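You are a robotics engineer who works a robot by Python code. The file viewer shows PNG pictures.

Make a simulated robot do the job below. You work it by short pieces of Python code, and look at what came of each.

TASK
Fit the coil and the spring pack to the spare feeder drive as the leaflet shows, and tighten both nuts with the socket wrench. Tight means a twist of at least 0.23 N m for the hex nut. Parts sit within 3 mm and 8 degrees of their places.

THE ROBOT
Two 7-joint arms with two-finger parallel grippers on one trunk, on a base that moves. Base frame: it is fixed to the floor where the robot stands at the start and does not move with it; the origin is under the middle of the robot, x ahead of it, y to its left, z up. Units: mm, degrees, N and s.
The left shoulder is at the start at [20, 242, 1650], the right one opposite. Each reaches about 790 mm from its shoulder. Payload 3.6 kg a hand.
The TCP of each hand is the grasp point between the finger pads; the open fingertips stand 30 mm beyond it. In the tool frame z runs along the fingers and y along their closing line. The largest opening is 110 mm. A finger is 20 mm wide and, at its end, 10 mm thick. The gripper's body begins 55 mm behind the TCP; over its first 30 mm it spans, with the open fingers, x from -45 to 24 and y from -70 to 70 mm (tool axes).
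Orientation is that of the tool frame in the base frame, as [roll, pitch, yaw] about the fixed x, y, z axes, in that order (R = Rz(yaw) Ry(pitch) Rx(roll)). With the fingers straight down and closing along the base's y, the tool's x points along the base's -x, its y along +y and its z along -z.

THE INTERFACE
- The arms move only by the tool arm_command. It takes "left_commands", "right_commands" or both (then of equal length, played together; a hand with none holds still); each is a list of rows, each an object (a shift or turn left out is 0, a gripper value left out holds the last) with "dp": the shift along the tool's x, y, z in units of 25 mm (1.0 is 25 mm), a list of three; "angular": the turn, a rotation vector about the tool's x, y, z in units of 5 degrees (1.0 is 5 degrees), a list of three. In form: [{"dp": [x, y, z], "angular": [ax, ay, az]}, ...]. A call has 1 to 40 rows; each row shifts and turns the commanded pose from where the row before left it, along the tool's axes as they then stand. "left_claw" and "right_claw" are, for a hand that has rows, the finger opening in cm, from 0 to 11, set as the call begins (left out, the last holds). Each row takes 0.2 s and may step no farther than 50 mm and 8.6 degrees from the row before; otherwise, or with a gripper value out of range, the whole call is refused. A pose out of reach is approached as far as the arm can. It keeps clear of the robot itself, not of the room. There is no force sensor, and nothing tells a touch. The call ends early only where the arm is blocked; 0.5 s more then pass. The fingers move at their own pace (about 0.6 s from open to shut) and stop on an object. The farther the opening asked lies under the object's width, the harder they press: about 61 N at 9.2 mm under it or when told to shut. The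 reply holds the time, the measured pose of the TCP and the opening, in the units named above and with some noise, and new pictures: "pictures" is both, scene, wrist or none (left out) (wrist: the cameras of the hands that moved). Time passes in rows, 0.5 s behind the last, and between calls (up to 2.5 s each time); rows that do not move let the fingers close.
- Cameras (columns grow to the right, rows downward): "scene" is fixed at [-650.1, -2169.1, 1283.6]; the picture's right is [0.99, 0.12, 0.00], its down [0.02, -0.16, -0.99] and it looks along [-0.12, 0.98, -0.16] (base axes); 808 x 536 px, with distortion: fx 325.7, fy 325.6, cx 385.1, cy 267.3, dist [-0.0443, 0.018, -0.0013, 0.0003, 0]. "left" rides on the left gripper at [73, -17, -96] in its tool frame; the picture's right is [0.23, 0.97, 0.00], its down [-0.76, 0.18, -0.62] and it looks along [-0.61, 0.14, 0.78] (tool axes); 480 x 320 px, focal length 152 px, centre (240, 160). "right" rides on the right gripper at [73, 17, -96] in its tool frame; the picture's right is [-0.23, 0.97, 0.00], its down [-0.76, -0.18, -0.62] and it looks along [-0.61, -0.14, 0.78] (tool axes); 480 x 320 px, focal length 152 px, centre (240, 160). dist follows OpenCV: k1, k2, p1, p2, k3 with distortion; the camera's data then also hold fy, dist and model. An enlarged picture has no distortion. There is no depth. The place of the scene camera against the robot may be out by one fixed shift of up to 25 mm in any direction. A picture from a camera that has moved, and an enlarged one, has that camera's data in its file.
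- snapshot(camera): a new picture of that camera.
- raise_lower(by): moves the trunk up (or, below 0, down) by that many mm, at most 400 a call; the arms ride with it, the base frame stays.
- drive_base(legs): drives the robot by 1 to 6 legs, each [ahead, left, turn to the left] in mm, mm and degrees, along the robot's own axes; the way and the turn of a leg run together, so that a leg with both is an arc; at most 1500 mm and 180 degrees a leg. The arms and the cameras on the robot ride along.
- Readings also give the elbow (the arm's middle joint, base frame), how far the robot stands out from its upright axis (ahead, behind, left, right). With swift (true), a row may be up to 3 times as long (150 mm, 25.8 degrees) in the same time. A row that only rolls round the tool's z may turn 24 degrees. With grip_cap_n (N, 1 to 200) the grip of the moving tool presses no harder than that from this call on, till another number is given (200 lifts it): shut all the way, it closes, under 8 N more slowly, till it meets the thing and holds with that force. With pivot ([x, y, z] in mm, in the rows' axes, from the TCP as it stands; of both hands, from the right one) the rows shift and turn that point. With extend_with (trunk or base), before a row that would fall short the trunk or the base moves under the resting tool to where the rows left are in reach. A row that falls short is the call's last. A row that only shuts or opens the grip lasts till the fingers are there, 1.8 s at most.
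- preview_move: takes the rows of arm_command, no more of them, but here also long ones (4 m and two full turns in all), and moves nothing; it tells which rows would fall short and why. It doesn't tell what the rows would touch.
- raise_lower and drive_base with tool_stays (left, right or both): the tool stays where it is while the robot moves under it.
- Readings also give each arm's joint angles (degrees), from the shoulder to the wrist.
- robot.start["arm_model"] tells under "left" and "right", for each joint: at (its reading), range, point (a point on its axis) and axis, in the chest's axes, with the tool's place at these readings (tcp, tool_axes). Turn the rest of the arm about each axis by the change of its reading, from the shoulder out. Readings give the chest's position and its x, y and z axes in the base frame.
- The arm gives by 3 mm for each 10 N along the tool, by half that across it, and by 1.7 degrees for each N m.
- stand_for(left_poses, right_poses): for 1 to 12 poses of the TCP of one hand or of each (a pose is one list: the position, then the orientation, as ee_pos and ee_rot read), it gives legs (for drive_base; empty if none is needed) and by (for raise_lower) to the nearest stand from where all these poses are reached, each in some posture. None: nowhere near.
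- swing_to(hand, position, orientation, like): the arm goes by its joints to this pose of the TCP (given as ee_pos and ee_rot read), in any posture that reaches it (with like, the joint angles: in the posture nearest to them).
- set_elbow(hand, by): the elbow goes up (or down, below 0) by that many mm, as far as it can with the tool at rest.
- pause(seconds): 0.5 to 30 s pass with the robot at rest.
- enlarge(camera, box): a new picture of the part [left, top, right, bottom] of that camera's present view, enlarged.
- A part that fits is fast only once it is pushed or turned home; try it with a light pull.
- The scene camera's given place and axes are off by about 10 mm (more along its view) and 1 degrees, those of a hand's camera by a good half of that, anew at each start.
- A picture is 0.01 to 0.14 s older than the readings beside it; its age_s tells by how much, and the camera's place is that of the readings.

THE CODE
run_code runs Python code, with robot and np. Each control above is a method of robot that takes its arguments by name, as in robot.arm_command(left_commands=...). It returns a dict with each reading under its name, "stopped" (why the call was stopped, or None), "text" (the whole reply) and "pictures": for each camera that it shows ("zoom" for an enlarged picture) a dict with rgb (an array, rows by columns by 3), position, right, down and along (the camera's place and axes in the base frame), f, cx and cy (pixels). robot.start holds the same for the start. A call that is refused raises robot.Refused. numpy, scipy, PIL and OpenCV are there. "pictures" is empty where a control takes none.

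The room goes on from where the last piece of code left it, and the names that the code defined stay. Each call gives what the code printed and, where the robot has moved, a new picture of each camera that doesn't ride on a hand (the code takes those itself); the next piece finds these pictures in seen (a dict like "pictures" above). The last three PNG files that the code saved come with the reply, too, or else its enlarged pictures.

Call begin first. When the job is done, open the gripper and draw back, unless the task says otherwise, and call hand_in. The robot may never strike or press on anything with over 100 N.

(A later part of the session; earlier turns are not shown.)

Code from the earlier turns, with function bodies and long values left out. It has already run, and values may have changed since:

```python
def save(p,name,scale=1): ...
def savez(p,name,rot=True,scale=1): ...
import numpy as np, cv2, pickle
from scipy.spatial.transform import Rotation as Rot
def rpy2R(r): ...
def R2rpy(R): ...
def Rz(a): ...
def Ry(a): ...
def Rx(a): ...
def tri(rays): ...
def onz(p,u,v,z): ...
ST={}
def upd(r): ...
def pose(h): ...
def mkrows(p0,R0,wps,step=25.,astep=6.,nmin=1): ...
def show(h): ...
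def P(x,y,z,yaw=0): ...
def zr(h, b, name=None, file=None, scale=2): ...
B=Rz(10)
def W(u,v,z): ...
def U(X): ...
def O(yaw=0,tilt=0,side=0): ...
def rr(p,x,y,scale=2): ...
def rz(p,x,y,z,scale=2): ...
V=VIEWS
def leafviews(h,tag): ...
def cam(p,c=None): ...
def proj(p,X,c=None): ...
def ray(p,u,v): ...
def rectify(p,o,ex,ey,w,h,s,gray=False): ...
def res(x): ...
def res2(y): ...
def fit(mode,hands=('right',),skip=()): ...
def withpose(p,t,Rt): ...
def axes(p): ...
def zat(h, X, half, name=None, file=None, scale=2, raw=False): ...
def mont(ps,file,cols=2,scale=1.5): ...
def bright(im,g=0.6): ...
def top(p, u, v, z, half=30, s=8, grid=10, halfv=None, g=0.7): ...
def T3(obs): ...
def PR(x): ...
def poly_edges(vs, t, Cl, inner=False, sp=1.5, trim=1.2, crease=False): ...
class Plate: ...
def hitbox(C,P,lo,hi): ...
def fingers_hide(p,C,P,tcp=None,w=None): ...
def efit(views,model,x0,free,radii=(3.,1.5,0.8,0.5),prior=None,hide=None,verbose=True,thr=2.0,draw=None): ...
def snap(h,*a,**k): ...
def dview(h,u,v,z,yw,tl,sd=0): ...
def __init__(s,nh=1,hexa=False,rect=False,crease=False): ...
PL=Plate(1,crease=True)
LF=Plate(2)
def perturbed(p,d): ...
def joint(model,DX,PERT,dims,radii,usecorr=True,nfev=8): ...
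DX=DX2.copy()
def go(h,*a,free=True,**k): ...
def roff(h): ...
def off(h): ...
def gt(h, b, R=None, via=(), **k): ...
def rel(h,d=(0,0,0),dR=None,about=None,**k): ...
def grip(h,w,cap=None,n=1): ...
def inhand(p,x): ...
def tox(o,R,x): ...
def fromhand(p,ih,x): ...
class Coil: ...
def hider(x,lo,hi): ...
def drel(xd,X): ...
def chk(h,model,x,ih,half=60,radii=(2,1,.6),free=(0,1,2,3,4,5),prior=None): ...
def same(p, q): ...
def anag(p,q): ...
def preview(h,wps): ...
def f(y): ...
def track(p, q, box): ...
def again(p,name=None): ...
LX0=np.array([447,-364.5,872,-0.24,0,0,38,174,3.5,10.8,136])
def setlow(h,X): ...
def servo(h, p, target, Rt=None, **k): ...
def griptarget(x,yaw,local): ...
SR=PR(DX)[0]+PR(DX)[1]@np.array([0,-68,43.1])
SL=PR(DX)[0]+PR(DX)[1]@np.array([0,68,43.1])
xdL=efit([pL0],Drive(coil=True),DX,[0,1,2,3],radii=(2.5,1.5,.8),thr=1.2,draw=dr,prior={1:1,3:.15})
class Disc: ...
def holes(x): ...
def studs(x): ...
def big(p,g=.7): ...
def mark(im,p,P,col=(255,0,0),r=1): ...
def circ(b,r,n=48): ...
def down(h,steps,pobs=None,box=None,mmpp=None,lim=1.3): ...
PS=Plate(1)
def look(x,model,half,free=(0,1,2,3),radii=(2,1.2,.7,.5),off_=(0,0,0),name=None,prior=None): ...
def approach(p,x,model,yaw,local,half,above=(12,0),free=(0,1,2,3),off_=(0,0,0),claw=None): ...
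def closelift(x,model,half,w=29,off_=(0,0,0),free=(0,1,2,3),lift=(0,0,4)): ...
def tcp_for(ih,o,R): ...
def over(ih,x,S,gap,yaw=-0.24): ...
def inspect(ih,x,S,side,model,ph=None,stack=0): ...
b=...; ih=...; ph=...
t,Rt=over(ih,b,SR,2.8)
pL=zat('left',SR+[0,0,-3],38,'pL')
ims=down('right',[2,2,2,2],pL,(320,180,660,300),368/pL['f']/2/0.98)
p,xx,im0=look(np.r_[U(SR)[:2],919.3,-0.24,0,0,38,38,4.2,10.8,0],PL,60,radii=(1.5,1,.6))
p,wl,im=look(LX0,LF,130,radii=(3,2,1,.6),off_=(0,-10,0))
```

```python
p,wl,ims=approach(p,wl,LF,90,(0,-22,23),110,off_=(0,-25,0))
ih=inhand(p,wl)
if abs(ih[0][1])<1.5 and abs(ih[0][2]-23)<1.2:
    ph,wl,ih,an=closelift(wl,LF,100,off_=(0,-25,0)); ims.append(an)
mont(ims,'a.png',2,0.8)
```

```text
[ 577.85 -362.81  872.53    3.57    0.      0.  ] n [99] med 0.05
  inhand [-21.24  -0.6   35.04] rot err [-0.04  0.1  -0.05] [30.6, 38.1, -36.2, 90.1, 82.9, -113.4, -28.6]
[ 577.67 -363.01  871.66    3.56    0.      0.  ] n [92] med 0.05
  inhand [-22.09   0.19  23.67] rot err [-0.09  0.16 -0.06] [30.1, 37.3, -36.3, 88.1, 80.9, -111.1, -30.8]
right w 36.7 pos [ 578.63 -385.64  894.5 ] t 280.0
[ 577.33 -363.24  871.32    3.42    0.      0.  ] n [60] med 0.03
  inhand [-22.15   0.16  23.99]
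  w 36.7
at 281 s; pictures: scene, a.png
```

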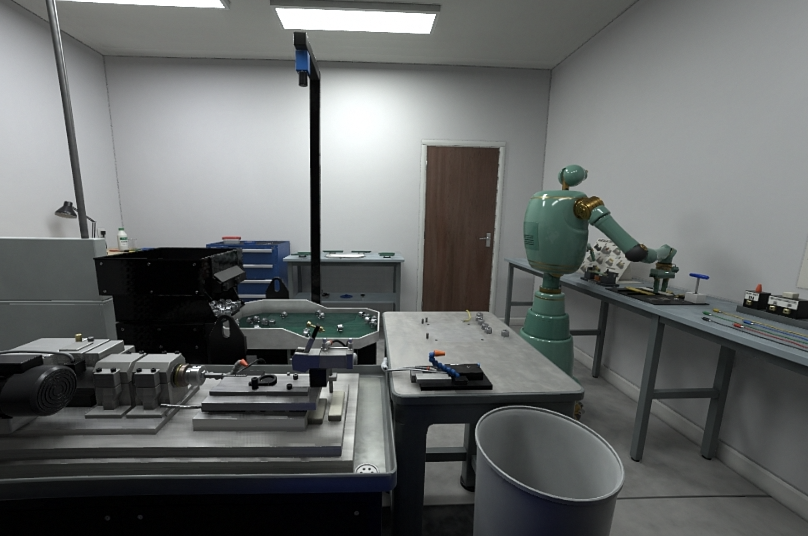

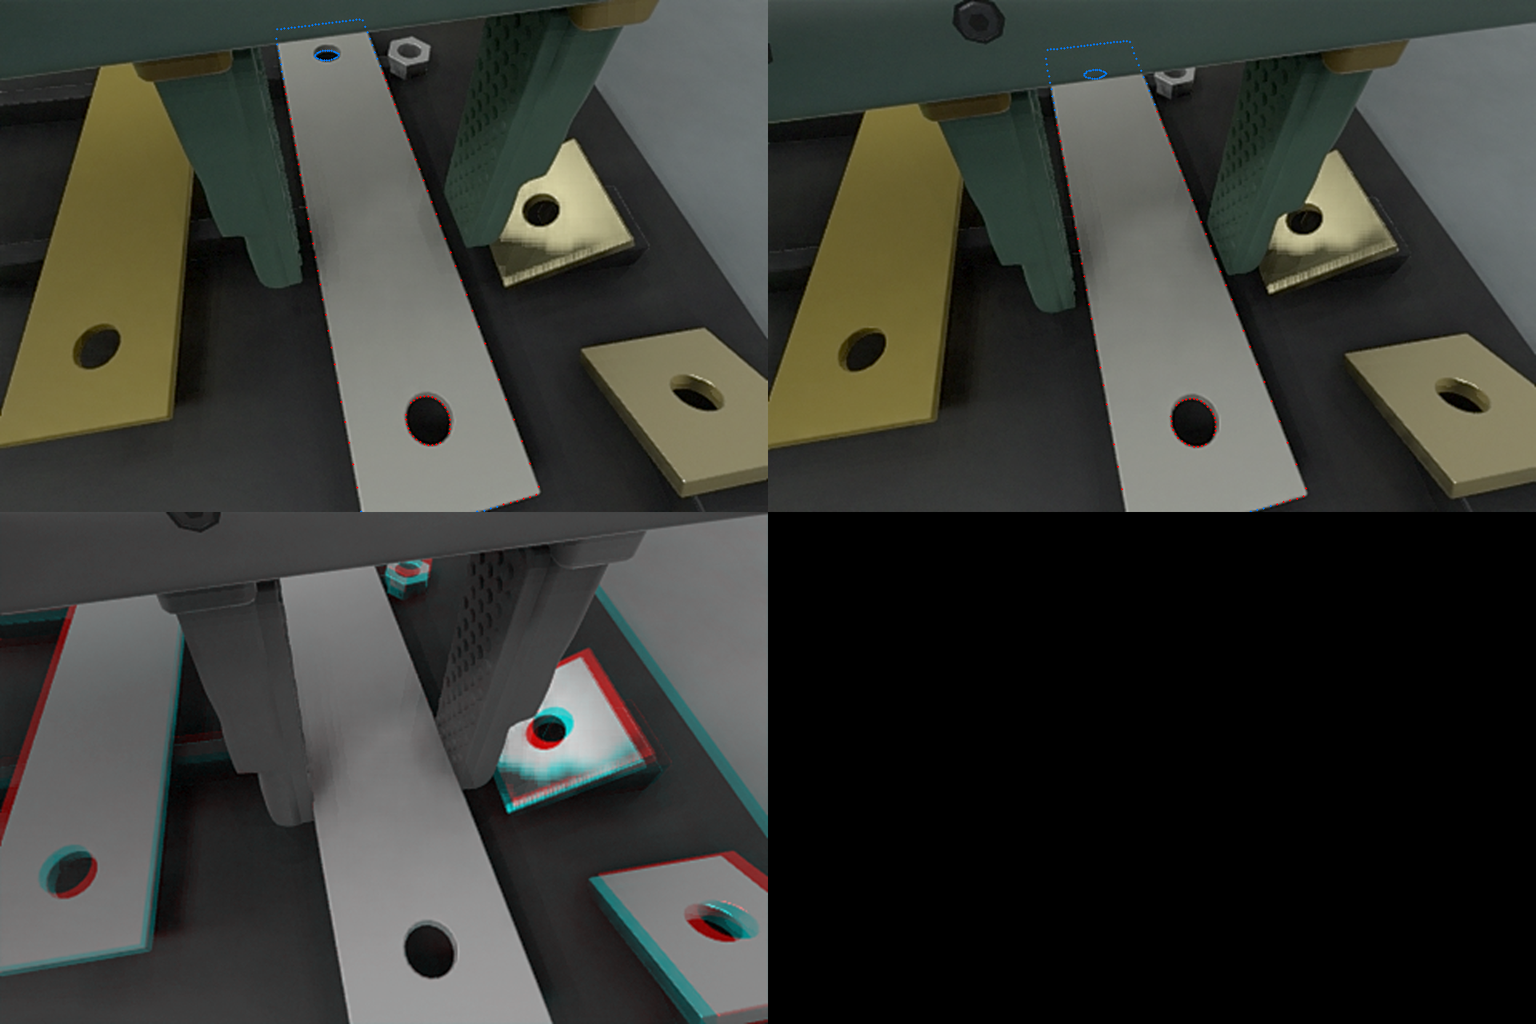

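```python
src19=r'''
def inspect_leaf(ih,x,ph=None,stack=0):
    pr=zat('right',SR+[0,0,5],15,'pr'); xr=fromhand(pr,ih,x); hl,hr=holes(xr)
    pL=zat('left',SL+[0,0,-3],38,'pL'); d=[]
    xl=xr.copy(); xl[1]+=xdL[1]-DX[1]
    xl=efit([pL],LF,xl,[0,2,3],radii=(2,1.2,.7),draw=d,verbose=False,prior={3:.1},hide=lambda p,C,P: fingers_hide(pr,C,P))
    hd=hider(xl,[-20,-88,-x[8]-1],[20,88,1]); M=Drive(('stud',),sides=(1,),stack=stack)
    xs=efit([pL],M,xdL,[0,12],radii=(1.5,1,.6),thr=1.2,hide=hd,verbose=False,prior={12:.3})
    ob=LASTOBS[0]; mark(d[0],pL,M.pts(xs,ob[1])[0][ob[2]],(0,255,0))
    sL=studs(xs)[0]; hL=holes(xl)[0]; gap=hL[2]-x[8]-sL[2]
    print('left end: du(stud-hole) %.2f gap %.2f'%(sL[0]-hL[0],gap),' right cam holes',hl,hr)
    im=big(pr,.55); zs=hr[2]-x[8]-gap
    mark(im,pr,circ([hr[0],hr[1],zs],3.7),(255,0,0)); mark(im,pr,circ([hr[0],hr[1],zs-1.2],4.9),(255,160,0)); mark(im,pr,circ(hr,x[9]/2),(0,255,255))
    ims=[im,d[0]]
    if ph is not None: ims.append(anag(ph,again(ph)))
    mont(ims,'a.png',2,1); return pr,pL,xr
'''
open('h19.py','w').write(src19); exec(src19)
SC=(SL+SR)/2
rel('right',(0,0,100),step=10,quiet=True); print(ST['right_grip_width'])
t,Rt=over(ih,wl,SC,18)
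gt('right',t,Rt,via=[((495,-260,1003),None)],step=15)
t,Rt=over(ih,wl,SC,2.8)
gt('right',t,Rt,step=5,settle=1)
pr,pL,xr=inspect_leaf(ih,wl,ph,stack=10)
```

```text
36.7
right at [ 491.8   34.4 1001.1] [179.7, 0.1, -80.0] err [ 0.33 -1.49  2.01] [-0.03  0.27 -0.05] w 36.7 q [52.4, 5.6, -69.9, 98.7, 102.0, -136.5, 40.8]
right at [492.1  33.4 986.4] [179.7, 0.3, -79.8] err [ 0.64 -2.55  2.55] [0.17 0.31 0.13] w 36.7 q [49.3, 5.2, -68.7, 97.3, 98.0, -135.8, 37.8]
left end: du(stud-hole) 0.30 gap 3.84  right cam holes [490.12  38.99 961.25] [489.79 -97.01 960.88]
at 291 s; pictures: scene, a.png
```

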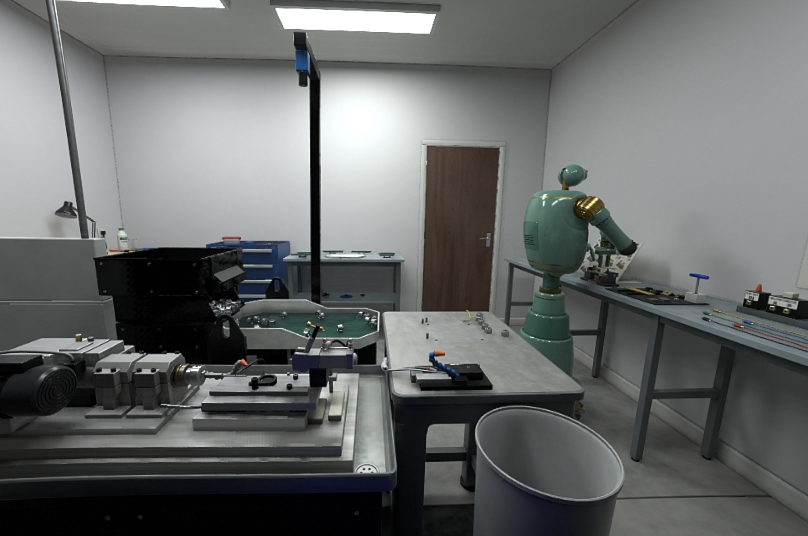

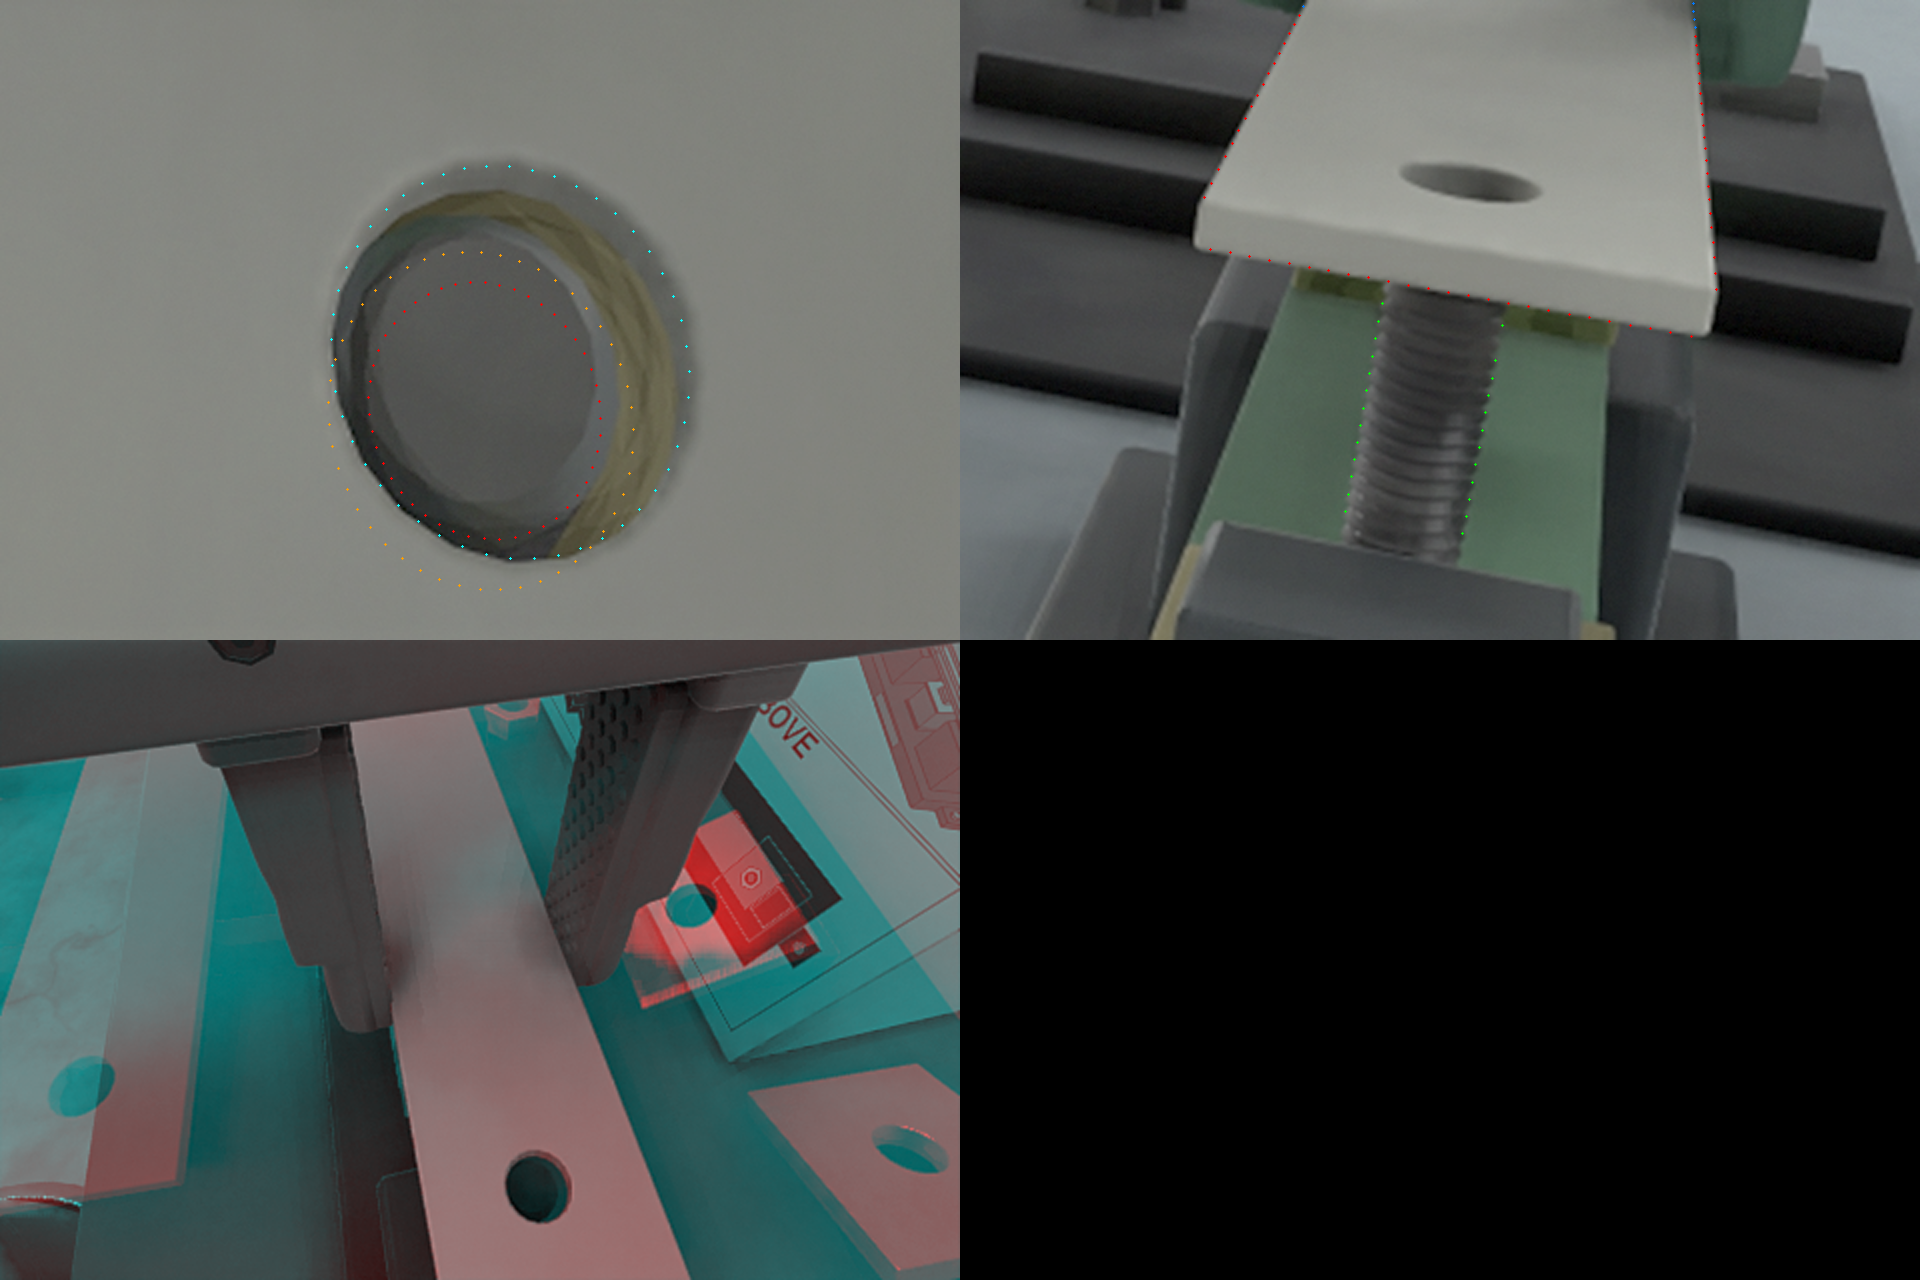

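```python
hr=holes(xr)[1]; d=U(rz(pr,482,367,hr[2]-3.5-3.6))-hr; print(d)
rel('right',((d[0]+0.3)/2,d[1],-1.8),dR=Rz(np.degrees((d[0]-0.3)/136)),about=PR(xr)[0],quiet=True,free=False)
pr,pL,xr=inspect_leaf(ih,wl,stack=10)
```

```text
[ 0.23  1.12 -7.1 ]
left end: du(stud-hole) -0.08 gap 2.49  right cam holes [490.63  40.22 959.59] [490.37 -95.78 959.35]
at 291 s; pictures: scene, a.png
```

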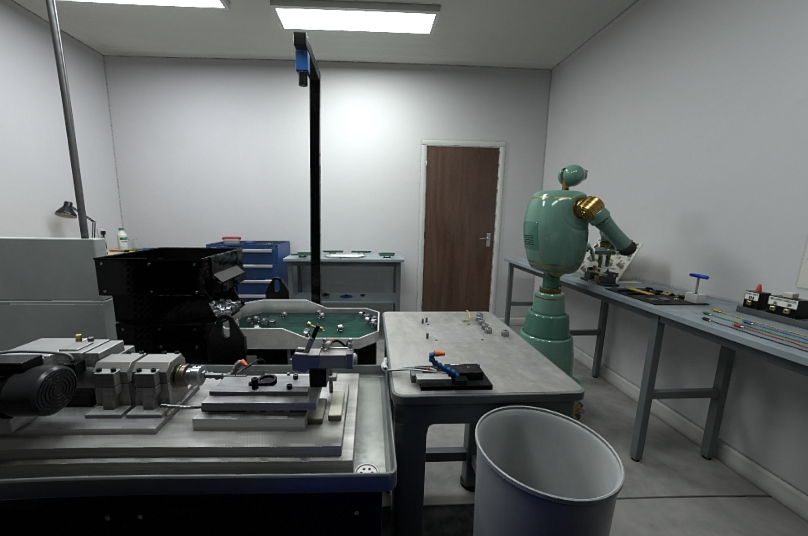

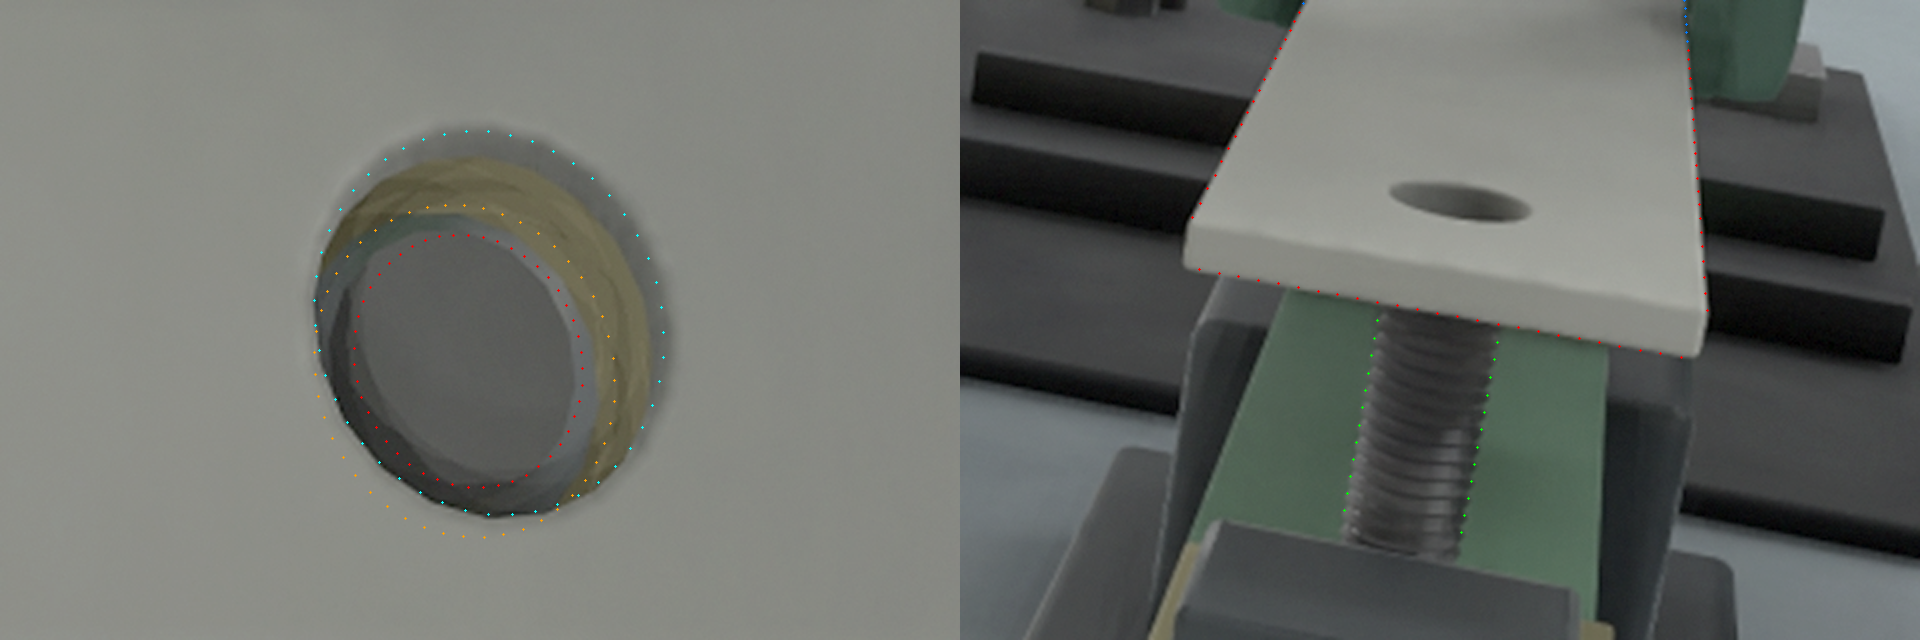

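```python
rel('right',(-0.2,0,-1),quiet=True,free=False)
pL=zat('left',SL+[0,0,-3],38,'pL')
ims=down('right',[2,2,2,2],pL,(190,180,400,320),235/pL['f']/2/0.95)
mont([big(ims[-1]),big(again(pr))],'a.png',2,1)
```

```text
cmd 2.0 read z 982.1 (lag 2.4) moved 0.99 rot [179.6, 0.2, -79.9] seen 1.6 (0.98)
cmd 4.0 read z 978.8 (lag 1.1) moved 3.48 rot [179.6, 0.2, -79.9] seen 4.2 (0.96)
cmd 6.0 read z 977.7 (lag 2.0) moved 2.02 rot [179.8, 0.2, -79.9] seen 5.5 (0.96)
cmd 8.0 read z 974.0 (lag 0.3) moved 4.67 rot [179.6, 0.2, -79.9] seen 7.9 (0.94)
at 294 s; pictures: scene, a.png
```

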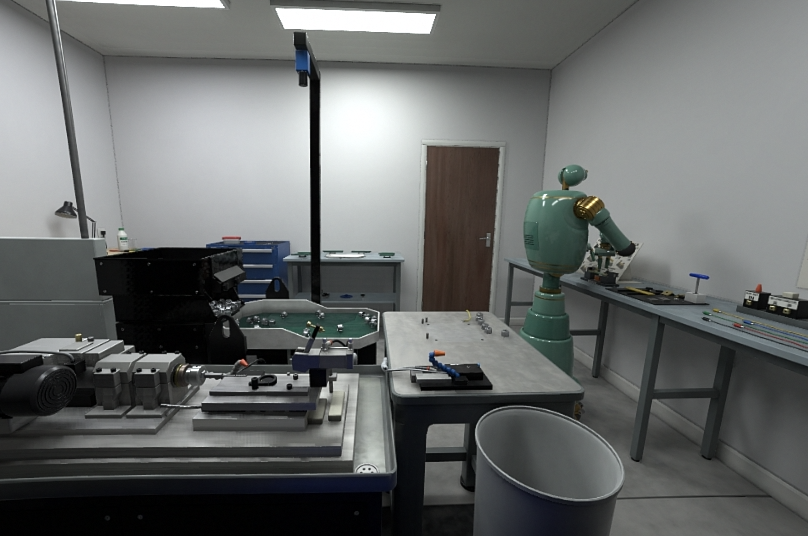

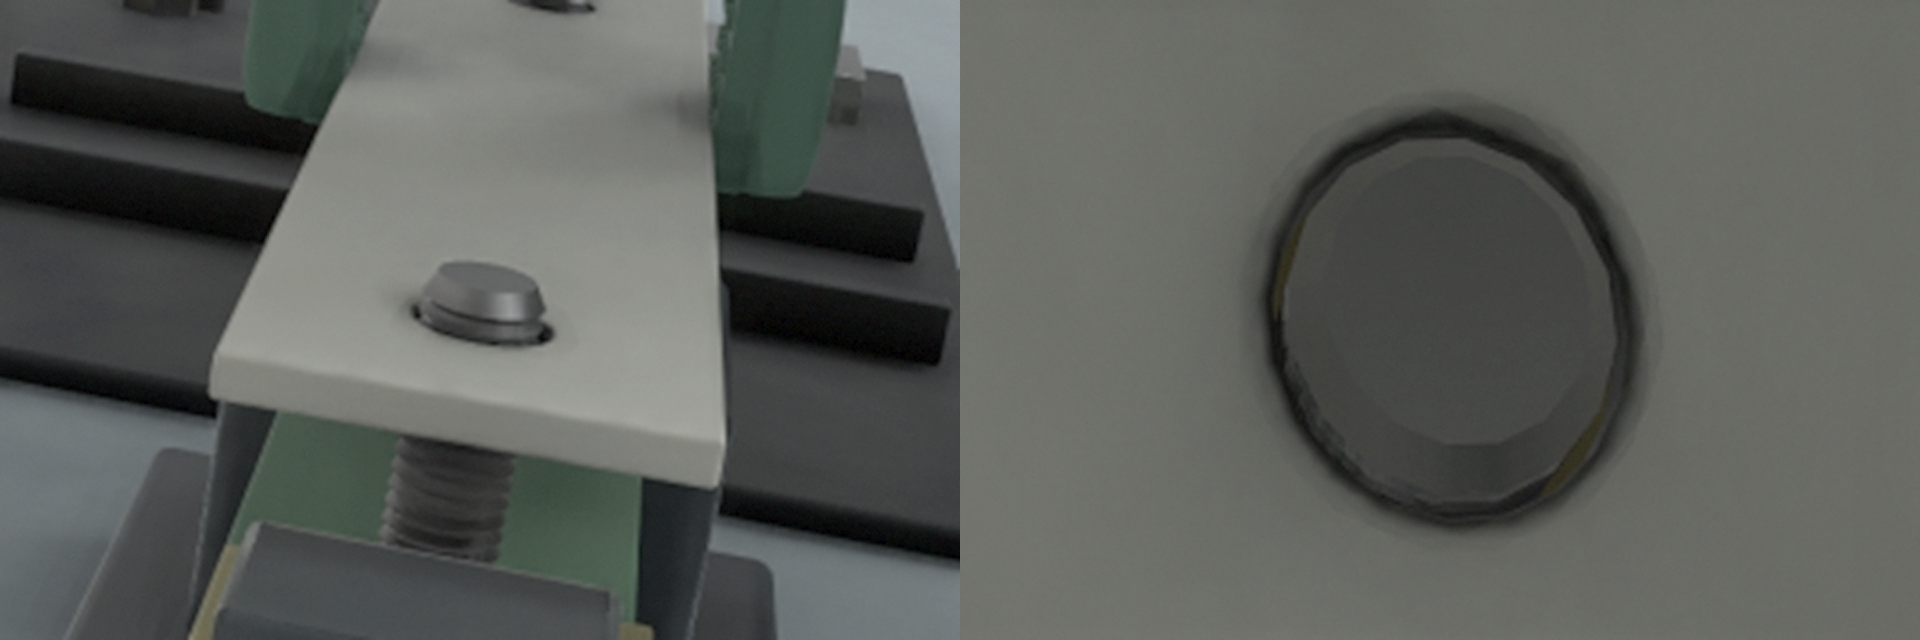

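```python
down('right',[5,4,4,8,5])
down('right',[1.5,1.5,1.5,1.5])
a=big(zat('left',W(490,40,925),50))
rel('right',(0,0,1.2),quiet=True,free=False)
grip('right',48)
rel('right',(0,0,62),step=15,quiet=True)
mont([a,big(zat('right',W(490,-40,920),140))],'a.png',2,1)
```

```text
cmd 5.0 read z 970.0 (lag 1.3) moved 5.24 rot [179.6, 0.2, -79.9]
cmd 9.0 read z 965.2 (lag 0.5) moved 5.00 rot [179.6, 0.2, -79.9]
cmd 13.0 read z 961.1 (lag 0.4) moved 4.12 rot [179.7, 0.2, -79.9]
cmd 21.0 read z 953.7 (lag 1.0) moved 7.40 rot [179.7, 0.2, -79.9]
cmd 26.0 read z 948.7 (lag 1.0) moved 5.06 rot [179.7, 0.1, -79.9]
cmd 1.5 read z 948.6 (lag 2.4) moved 0.37 rot [179.7, -0.1, -79.9]
cmd 3.0 read z 948.5 (lag 3.8) moved 0.17 rot [-180.0, 0.1, -79.9]
not following
right w 47.6 pos [489.9  -50.34 946.4 ] t 300.4
at 302 s; pictures: scene, a.png
```

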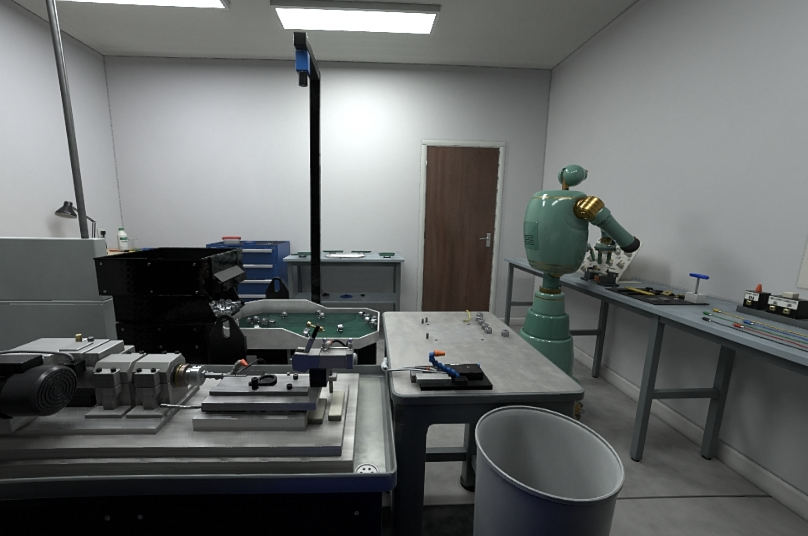

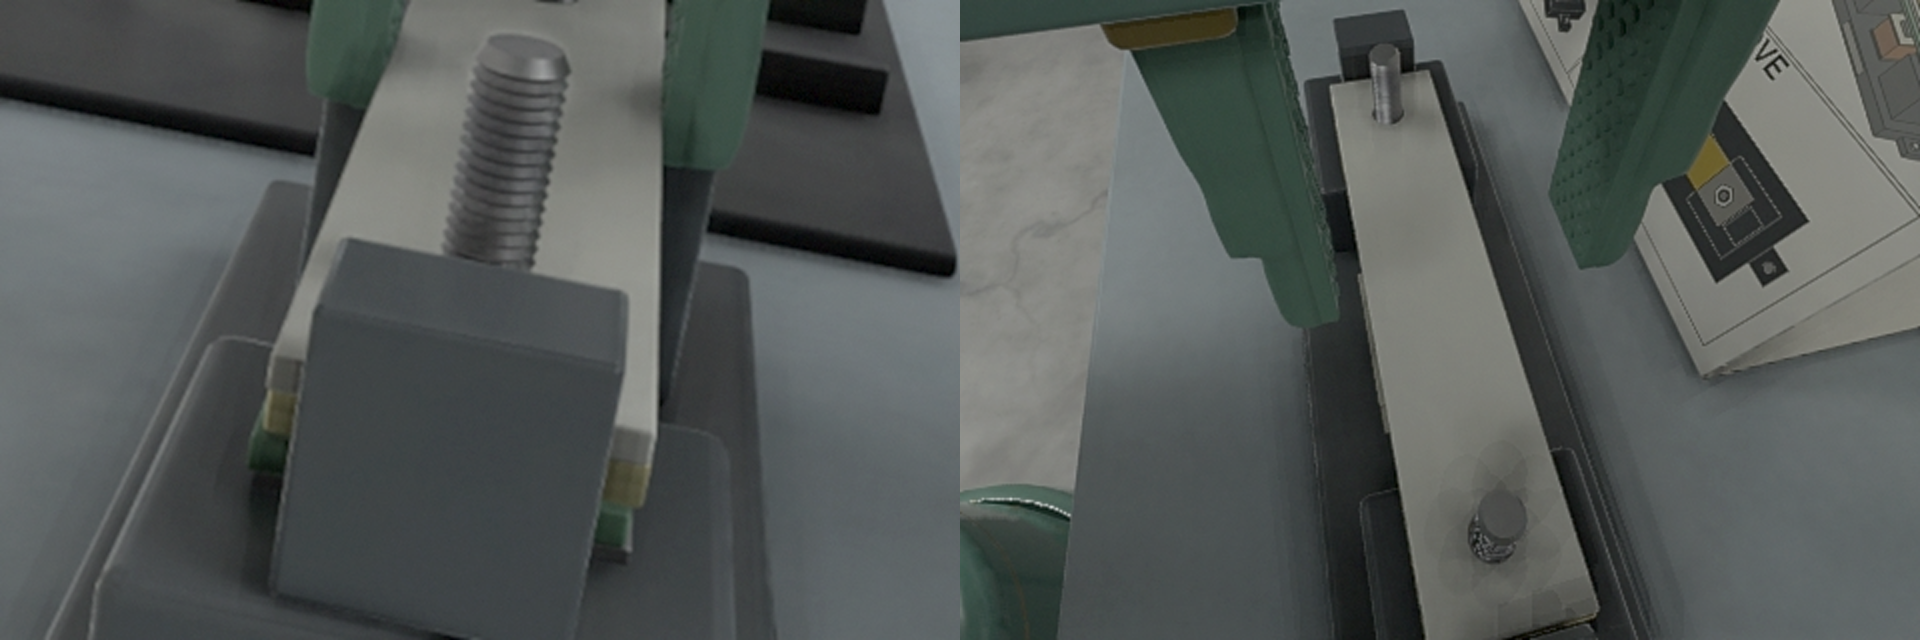

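```python
def from_corners(cs):
    C=np.array([tri([rr(V['m0_b34'],*a,1.5),rr(V['m2_b34'],*b,1.5)])[0] for a,b in cs]); print(C@B)
    Lc=np.array([[19,19,0],[19,-19,0],[-19,-19,0],[-19,19,0.]])
    R=Rot.align_vectors(C-C.mean(0),Lc)[0].as_matrix(); return tox(C.mean(0),R,np.array([0,0,0,0,0,0,38,38,4.2,10.8,0]))
b3=from_corners([((146,210),(128,238)),((346,179),(334,194)),((381,376),(367,408)),((178,412),(156,458))])
b4=from_corners([((433,158),(440,123)),((590,69),(592,46)),((647,207),(641,225)),((474,297),(469,302))])
print(b3,b4)
dr=[]
for k in('m0_b34','m2_b34'):
    x3=efit([V[k]],PL,b3,range(6),draw=dr); x4=efit([V[k]],PL,b4,range(6),draw=dr)
mont(dr,'a.png',2,.7)
```

```text
[[ 646.67 -360.23  881.  ]
 [ 646.68 -397.66  880.69]
 [ 614.5  -397.54  861.11]
 [ 614.78 -360.    860.75]]
[[ 666.88 -418.76  861.02]
 [ 667.14 -451.45  879.11]
 [ 628.88 -451.77  879.06]
 [ 628.98 -418.63  861.16]]
[ 630.66 -378.86  870.89   -0.21   -0.14  -31.86   38.     38.      4.2    10.8     0.  ] [ 647.97 -435.15  870.09    0.14  -28.68   -0.     38.     38.      4.2    10.8     0.  ]
[ 631.07 -379.03  870.22   -0.19    0.72  -31.09] n [135] med 0.02
[ 644.31 -434.22  874.55   -0.59  -29.61    1.38] n [127] med 0.02
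[ 630.24 -378.92  872.61    0.12   -3.16  -30.06] n [117] med 0.04
[ 647.79 -434.76  870.77   -0.35  -30.01    0.38] n [135] med 0.01
at 302 s; pictures: a.png
```

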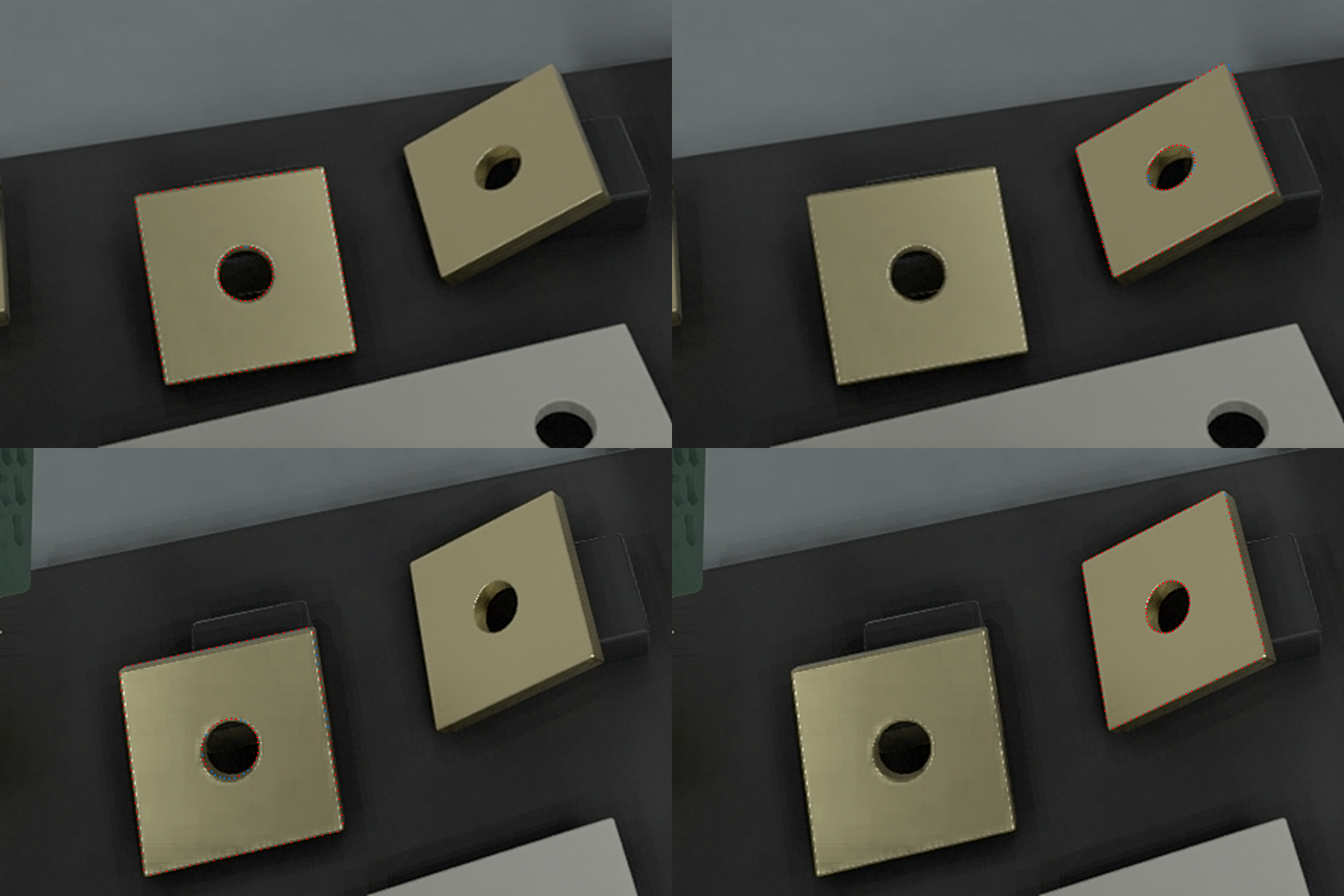

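```python
gt('right',(520,-300,1005),O(0,0))
p=snap('scene',box=[605,205,680,285]); savez(p,'a.png',rot=False)
p=zat('left',W(520,-300,1060),220); savez(p,'b.png',scale=2)
b3[:6]=[630.8,-378.9,870.7,-0.24,0,-31.5]; b4[:6]=[647.9,-435,870.3,-0.24,-29.4,0]
tg,Rg=griptarget(b3,0,(0,0,23)); preview('right',[(tg+PR(b3)[1][:,2]*60,Rg),(tg,Rg)])
for yw in(90,-90):
    tg,Rg=griptarget(b4,yw,(0,0,23)); preview('right',[(tg+PR(b4)[1][:,2]*80,Rg),(tg,Rg)])
```

```text
right at [ 563.5 -206.9 1004.6] [179.7, 0.0, -170.2] err [-0.29 -2.7   0.33] [ 0.26  0.31 -0.22] w 47.6 q [47.9, 47.1, -58.6, 115.7, 103.5, -121.0, 99.8]
every row is in reach
every row is in reach
every row is in reach
at 305 s; pictures: scene, a.png, b.png
```

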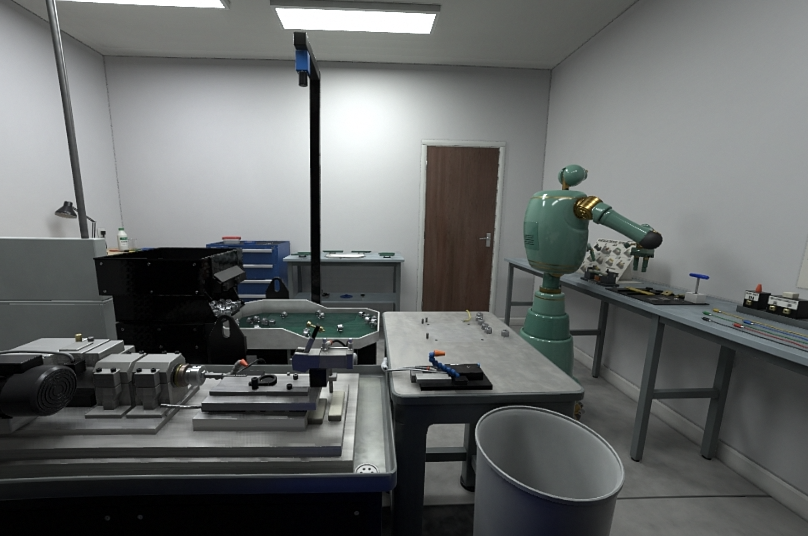

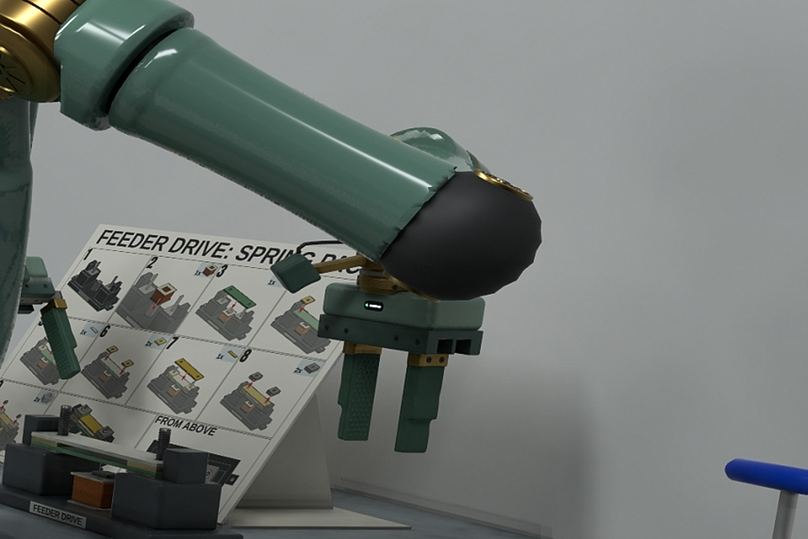

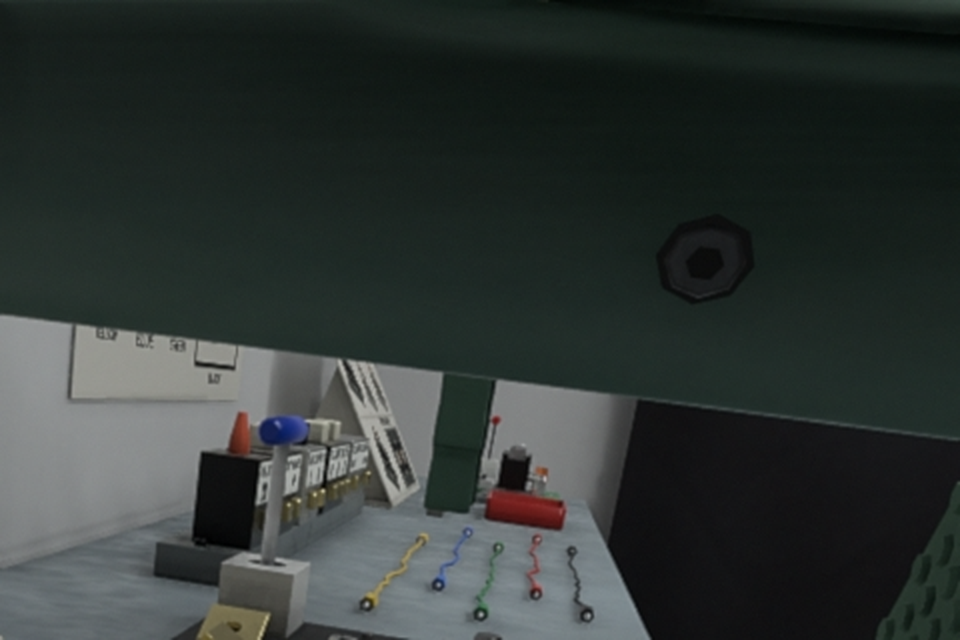

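```python
tg,Rg=griptarget(b3,0,(0,0,23)); n=PR(b3)[1][:,2]
gt('right',U(tg+n*45),Rg,via=[(U(tg+n*90),Rg)],claw=47,settle=1); print(U(ST['right_elbow']))
p,b,im=look(b3,PS,45,free=range(6),radii=(3,2,1,.6),prior={4:.3,5:.3})
b[3:6]=(b[3:6]+b3[3:6])/2
p,b,ims=approach(p,b,PS,0,(2,0,23),42,above=(14,))
mont([im]+ims,'a.png',2,1)
```

```text
right at [ 651.9 -270.5  927.8] [180.0, 31.4, -170.0] err [ 0.3  -1.74 -0.18] [-0.1   0.34  0.14] w 47.6 q [26.2, 52.6, -48.7, 107.9, 48.1, -73.2, 70.6]
[ 269.62 -554.44 1136.5 ]
[ 633.4  -380.05  869.69   -0.26   -0.1   -25.94] n [111] med 0.03
[ 634.12 -379.19  869.64   -0.33   -0.05  -28.72] n [101] med 0.06
  inhand [ 1.54  1.36 37.53] rot err [-0.06  0.31  0.04] [29.1, 48.1, -49.9, 98.5, 49.9, -70.8, 65.1]
at 309 s; pictures: scene, a.png
```

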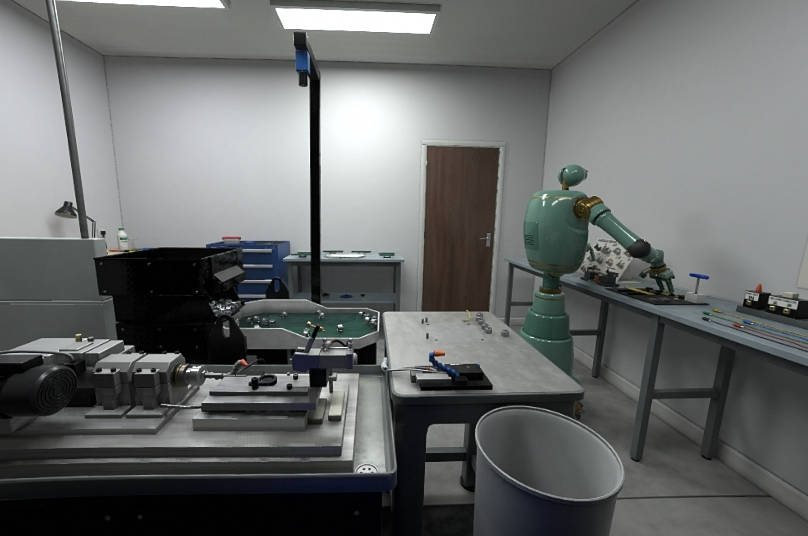

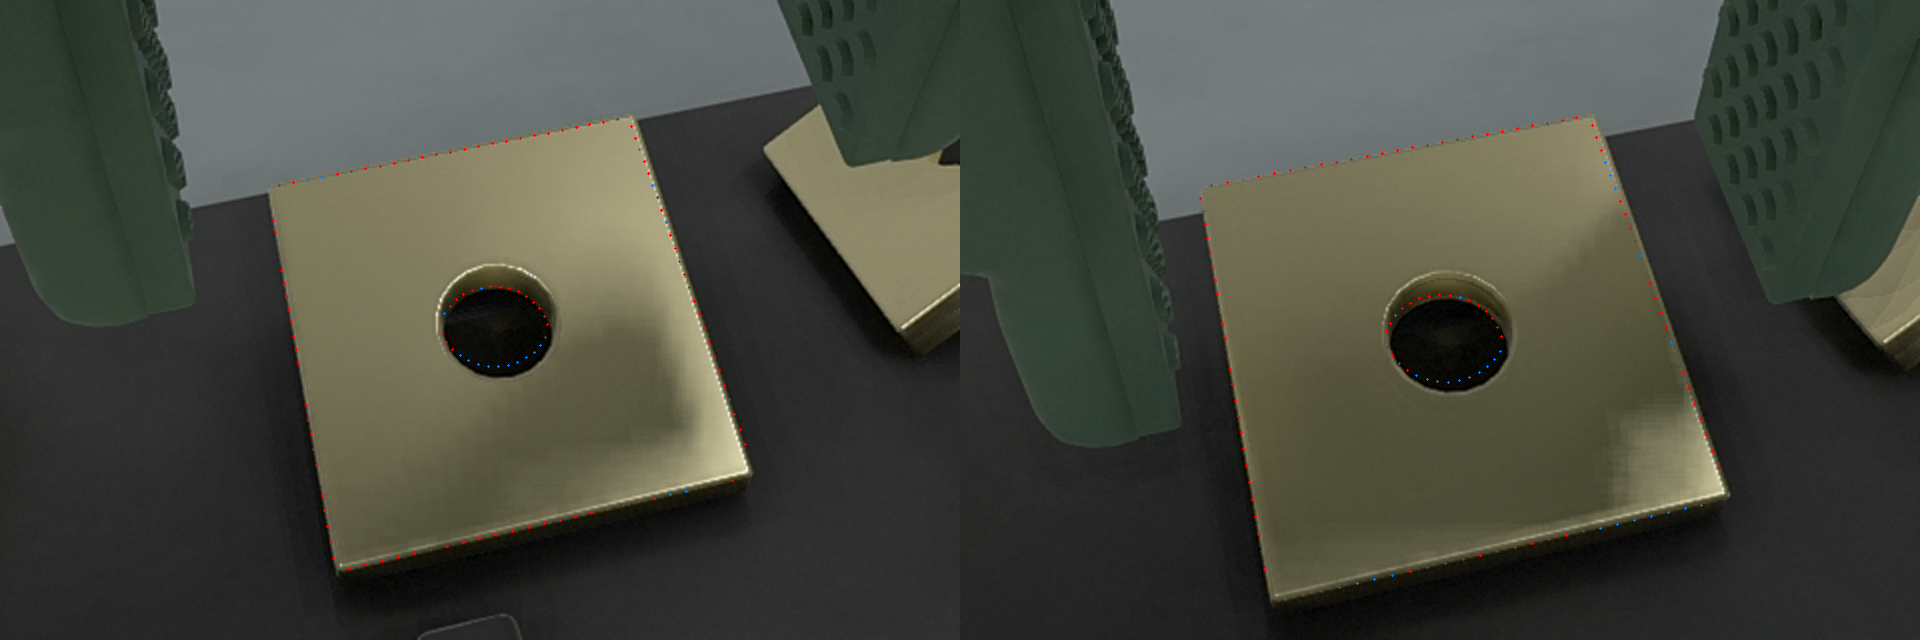

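```python
src20=r'''
class Mixed(Plate):
    def select(s,x,C):
        return Plate(1,crease=True).select(x,C)[0],Plate(1).select(x,C)[1]
PM=Mixed(1)
'''
open('h20.py','w').write(src20); exec(src20)
p,b,im=look(b3,PM,42,free=(0,1,2,3),radii=(3,2,1,.6))
p,b6,im2=look(b,PM,42,free=range(6),radii=(1,.6))
print(inhand(p,b)[0]); mont([im,im2],'a.png',2,1)
```

```text
[ 632.04 -379.18  870.14   -0.31    0.    -31.5 ] n [129] med 0.04
[ 631.87 -379.16  870.28   -0.33    0.02  -30.93] n [127] med 0.03
[ 3.11  1.36 36.08]
at 309 s; pictures: a.png
```

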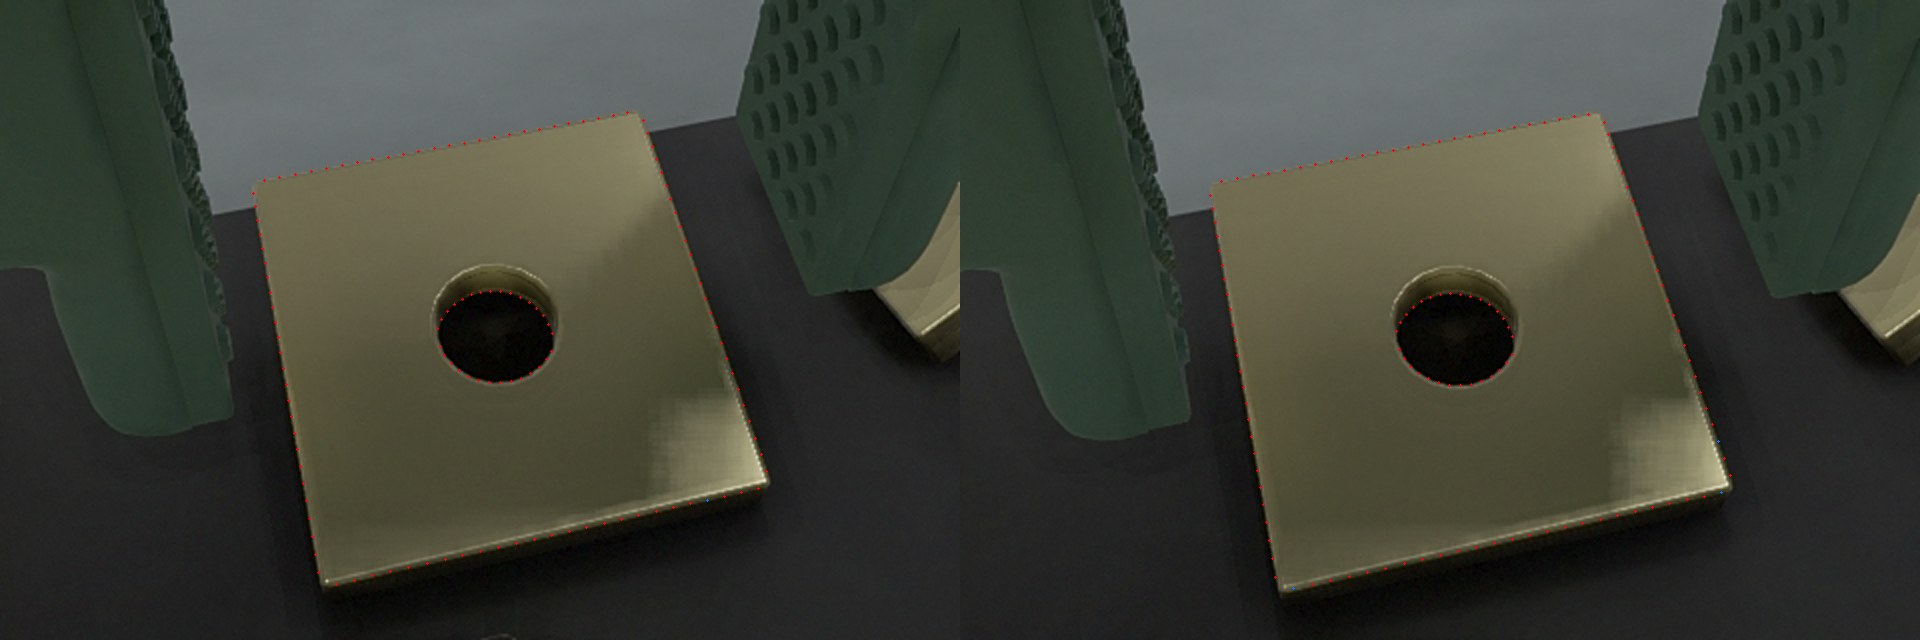

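```python
b[5]=-31.2
p,b,ims=approach(p,b,PM,0,(2,0,23),42,above=(5,0))
ih=inhand(p,b)
if abs(ih[0][1])<1.5 and abs(ih[0][2]-23)<1.2:
    ph,b,ih,an=closelift(b,PM,42,lift=(-1,0,4)); ims.append(an)
mont(ims,'a.png',2,0.8)
```

```text
[ 631.39 -379.08  870.05   -0.25    0.    -31.2 ] n [127] med 0.04
  inhand [ 2.44  0.12 27.71] rot err [ 0.17 -0.19  0.2 ] [27.9, 47.3, -49.9, 97.5, 45.8, -67.8, 65.2]
[ 631.39 -378.75  870.23   -0.22    0.    -31.2 ] n [128] med 0.04
  inhand [ 2.21  0.28 23.05] rot err [ 0.13 -0.17  0.1 ] [28.0, 46.7, -50.0, 96.4, 45.4, -67.1, 64.5]
right w 37.0 pos [ 621.16 -379.94  891.2 ] t 311.0
[ 631.31 -378.99  870.34   -0.09    0.    -31.2 ] n [87] med 0.04
  inhand [ 2.1   0.29 22.62]
  w 37.0
at 312 s; pictures: scene, a.png
```

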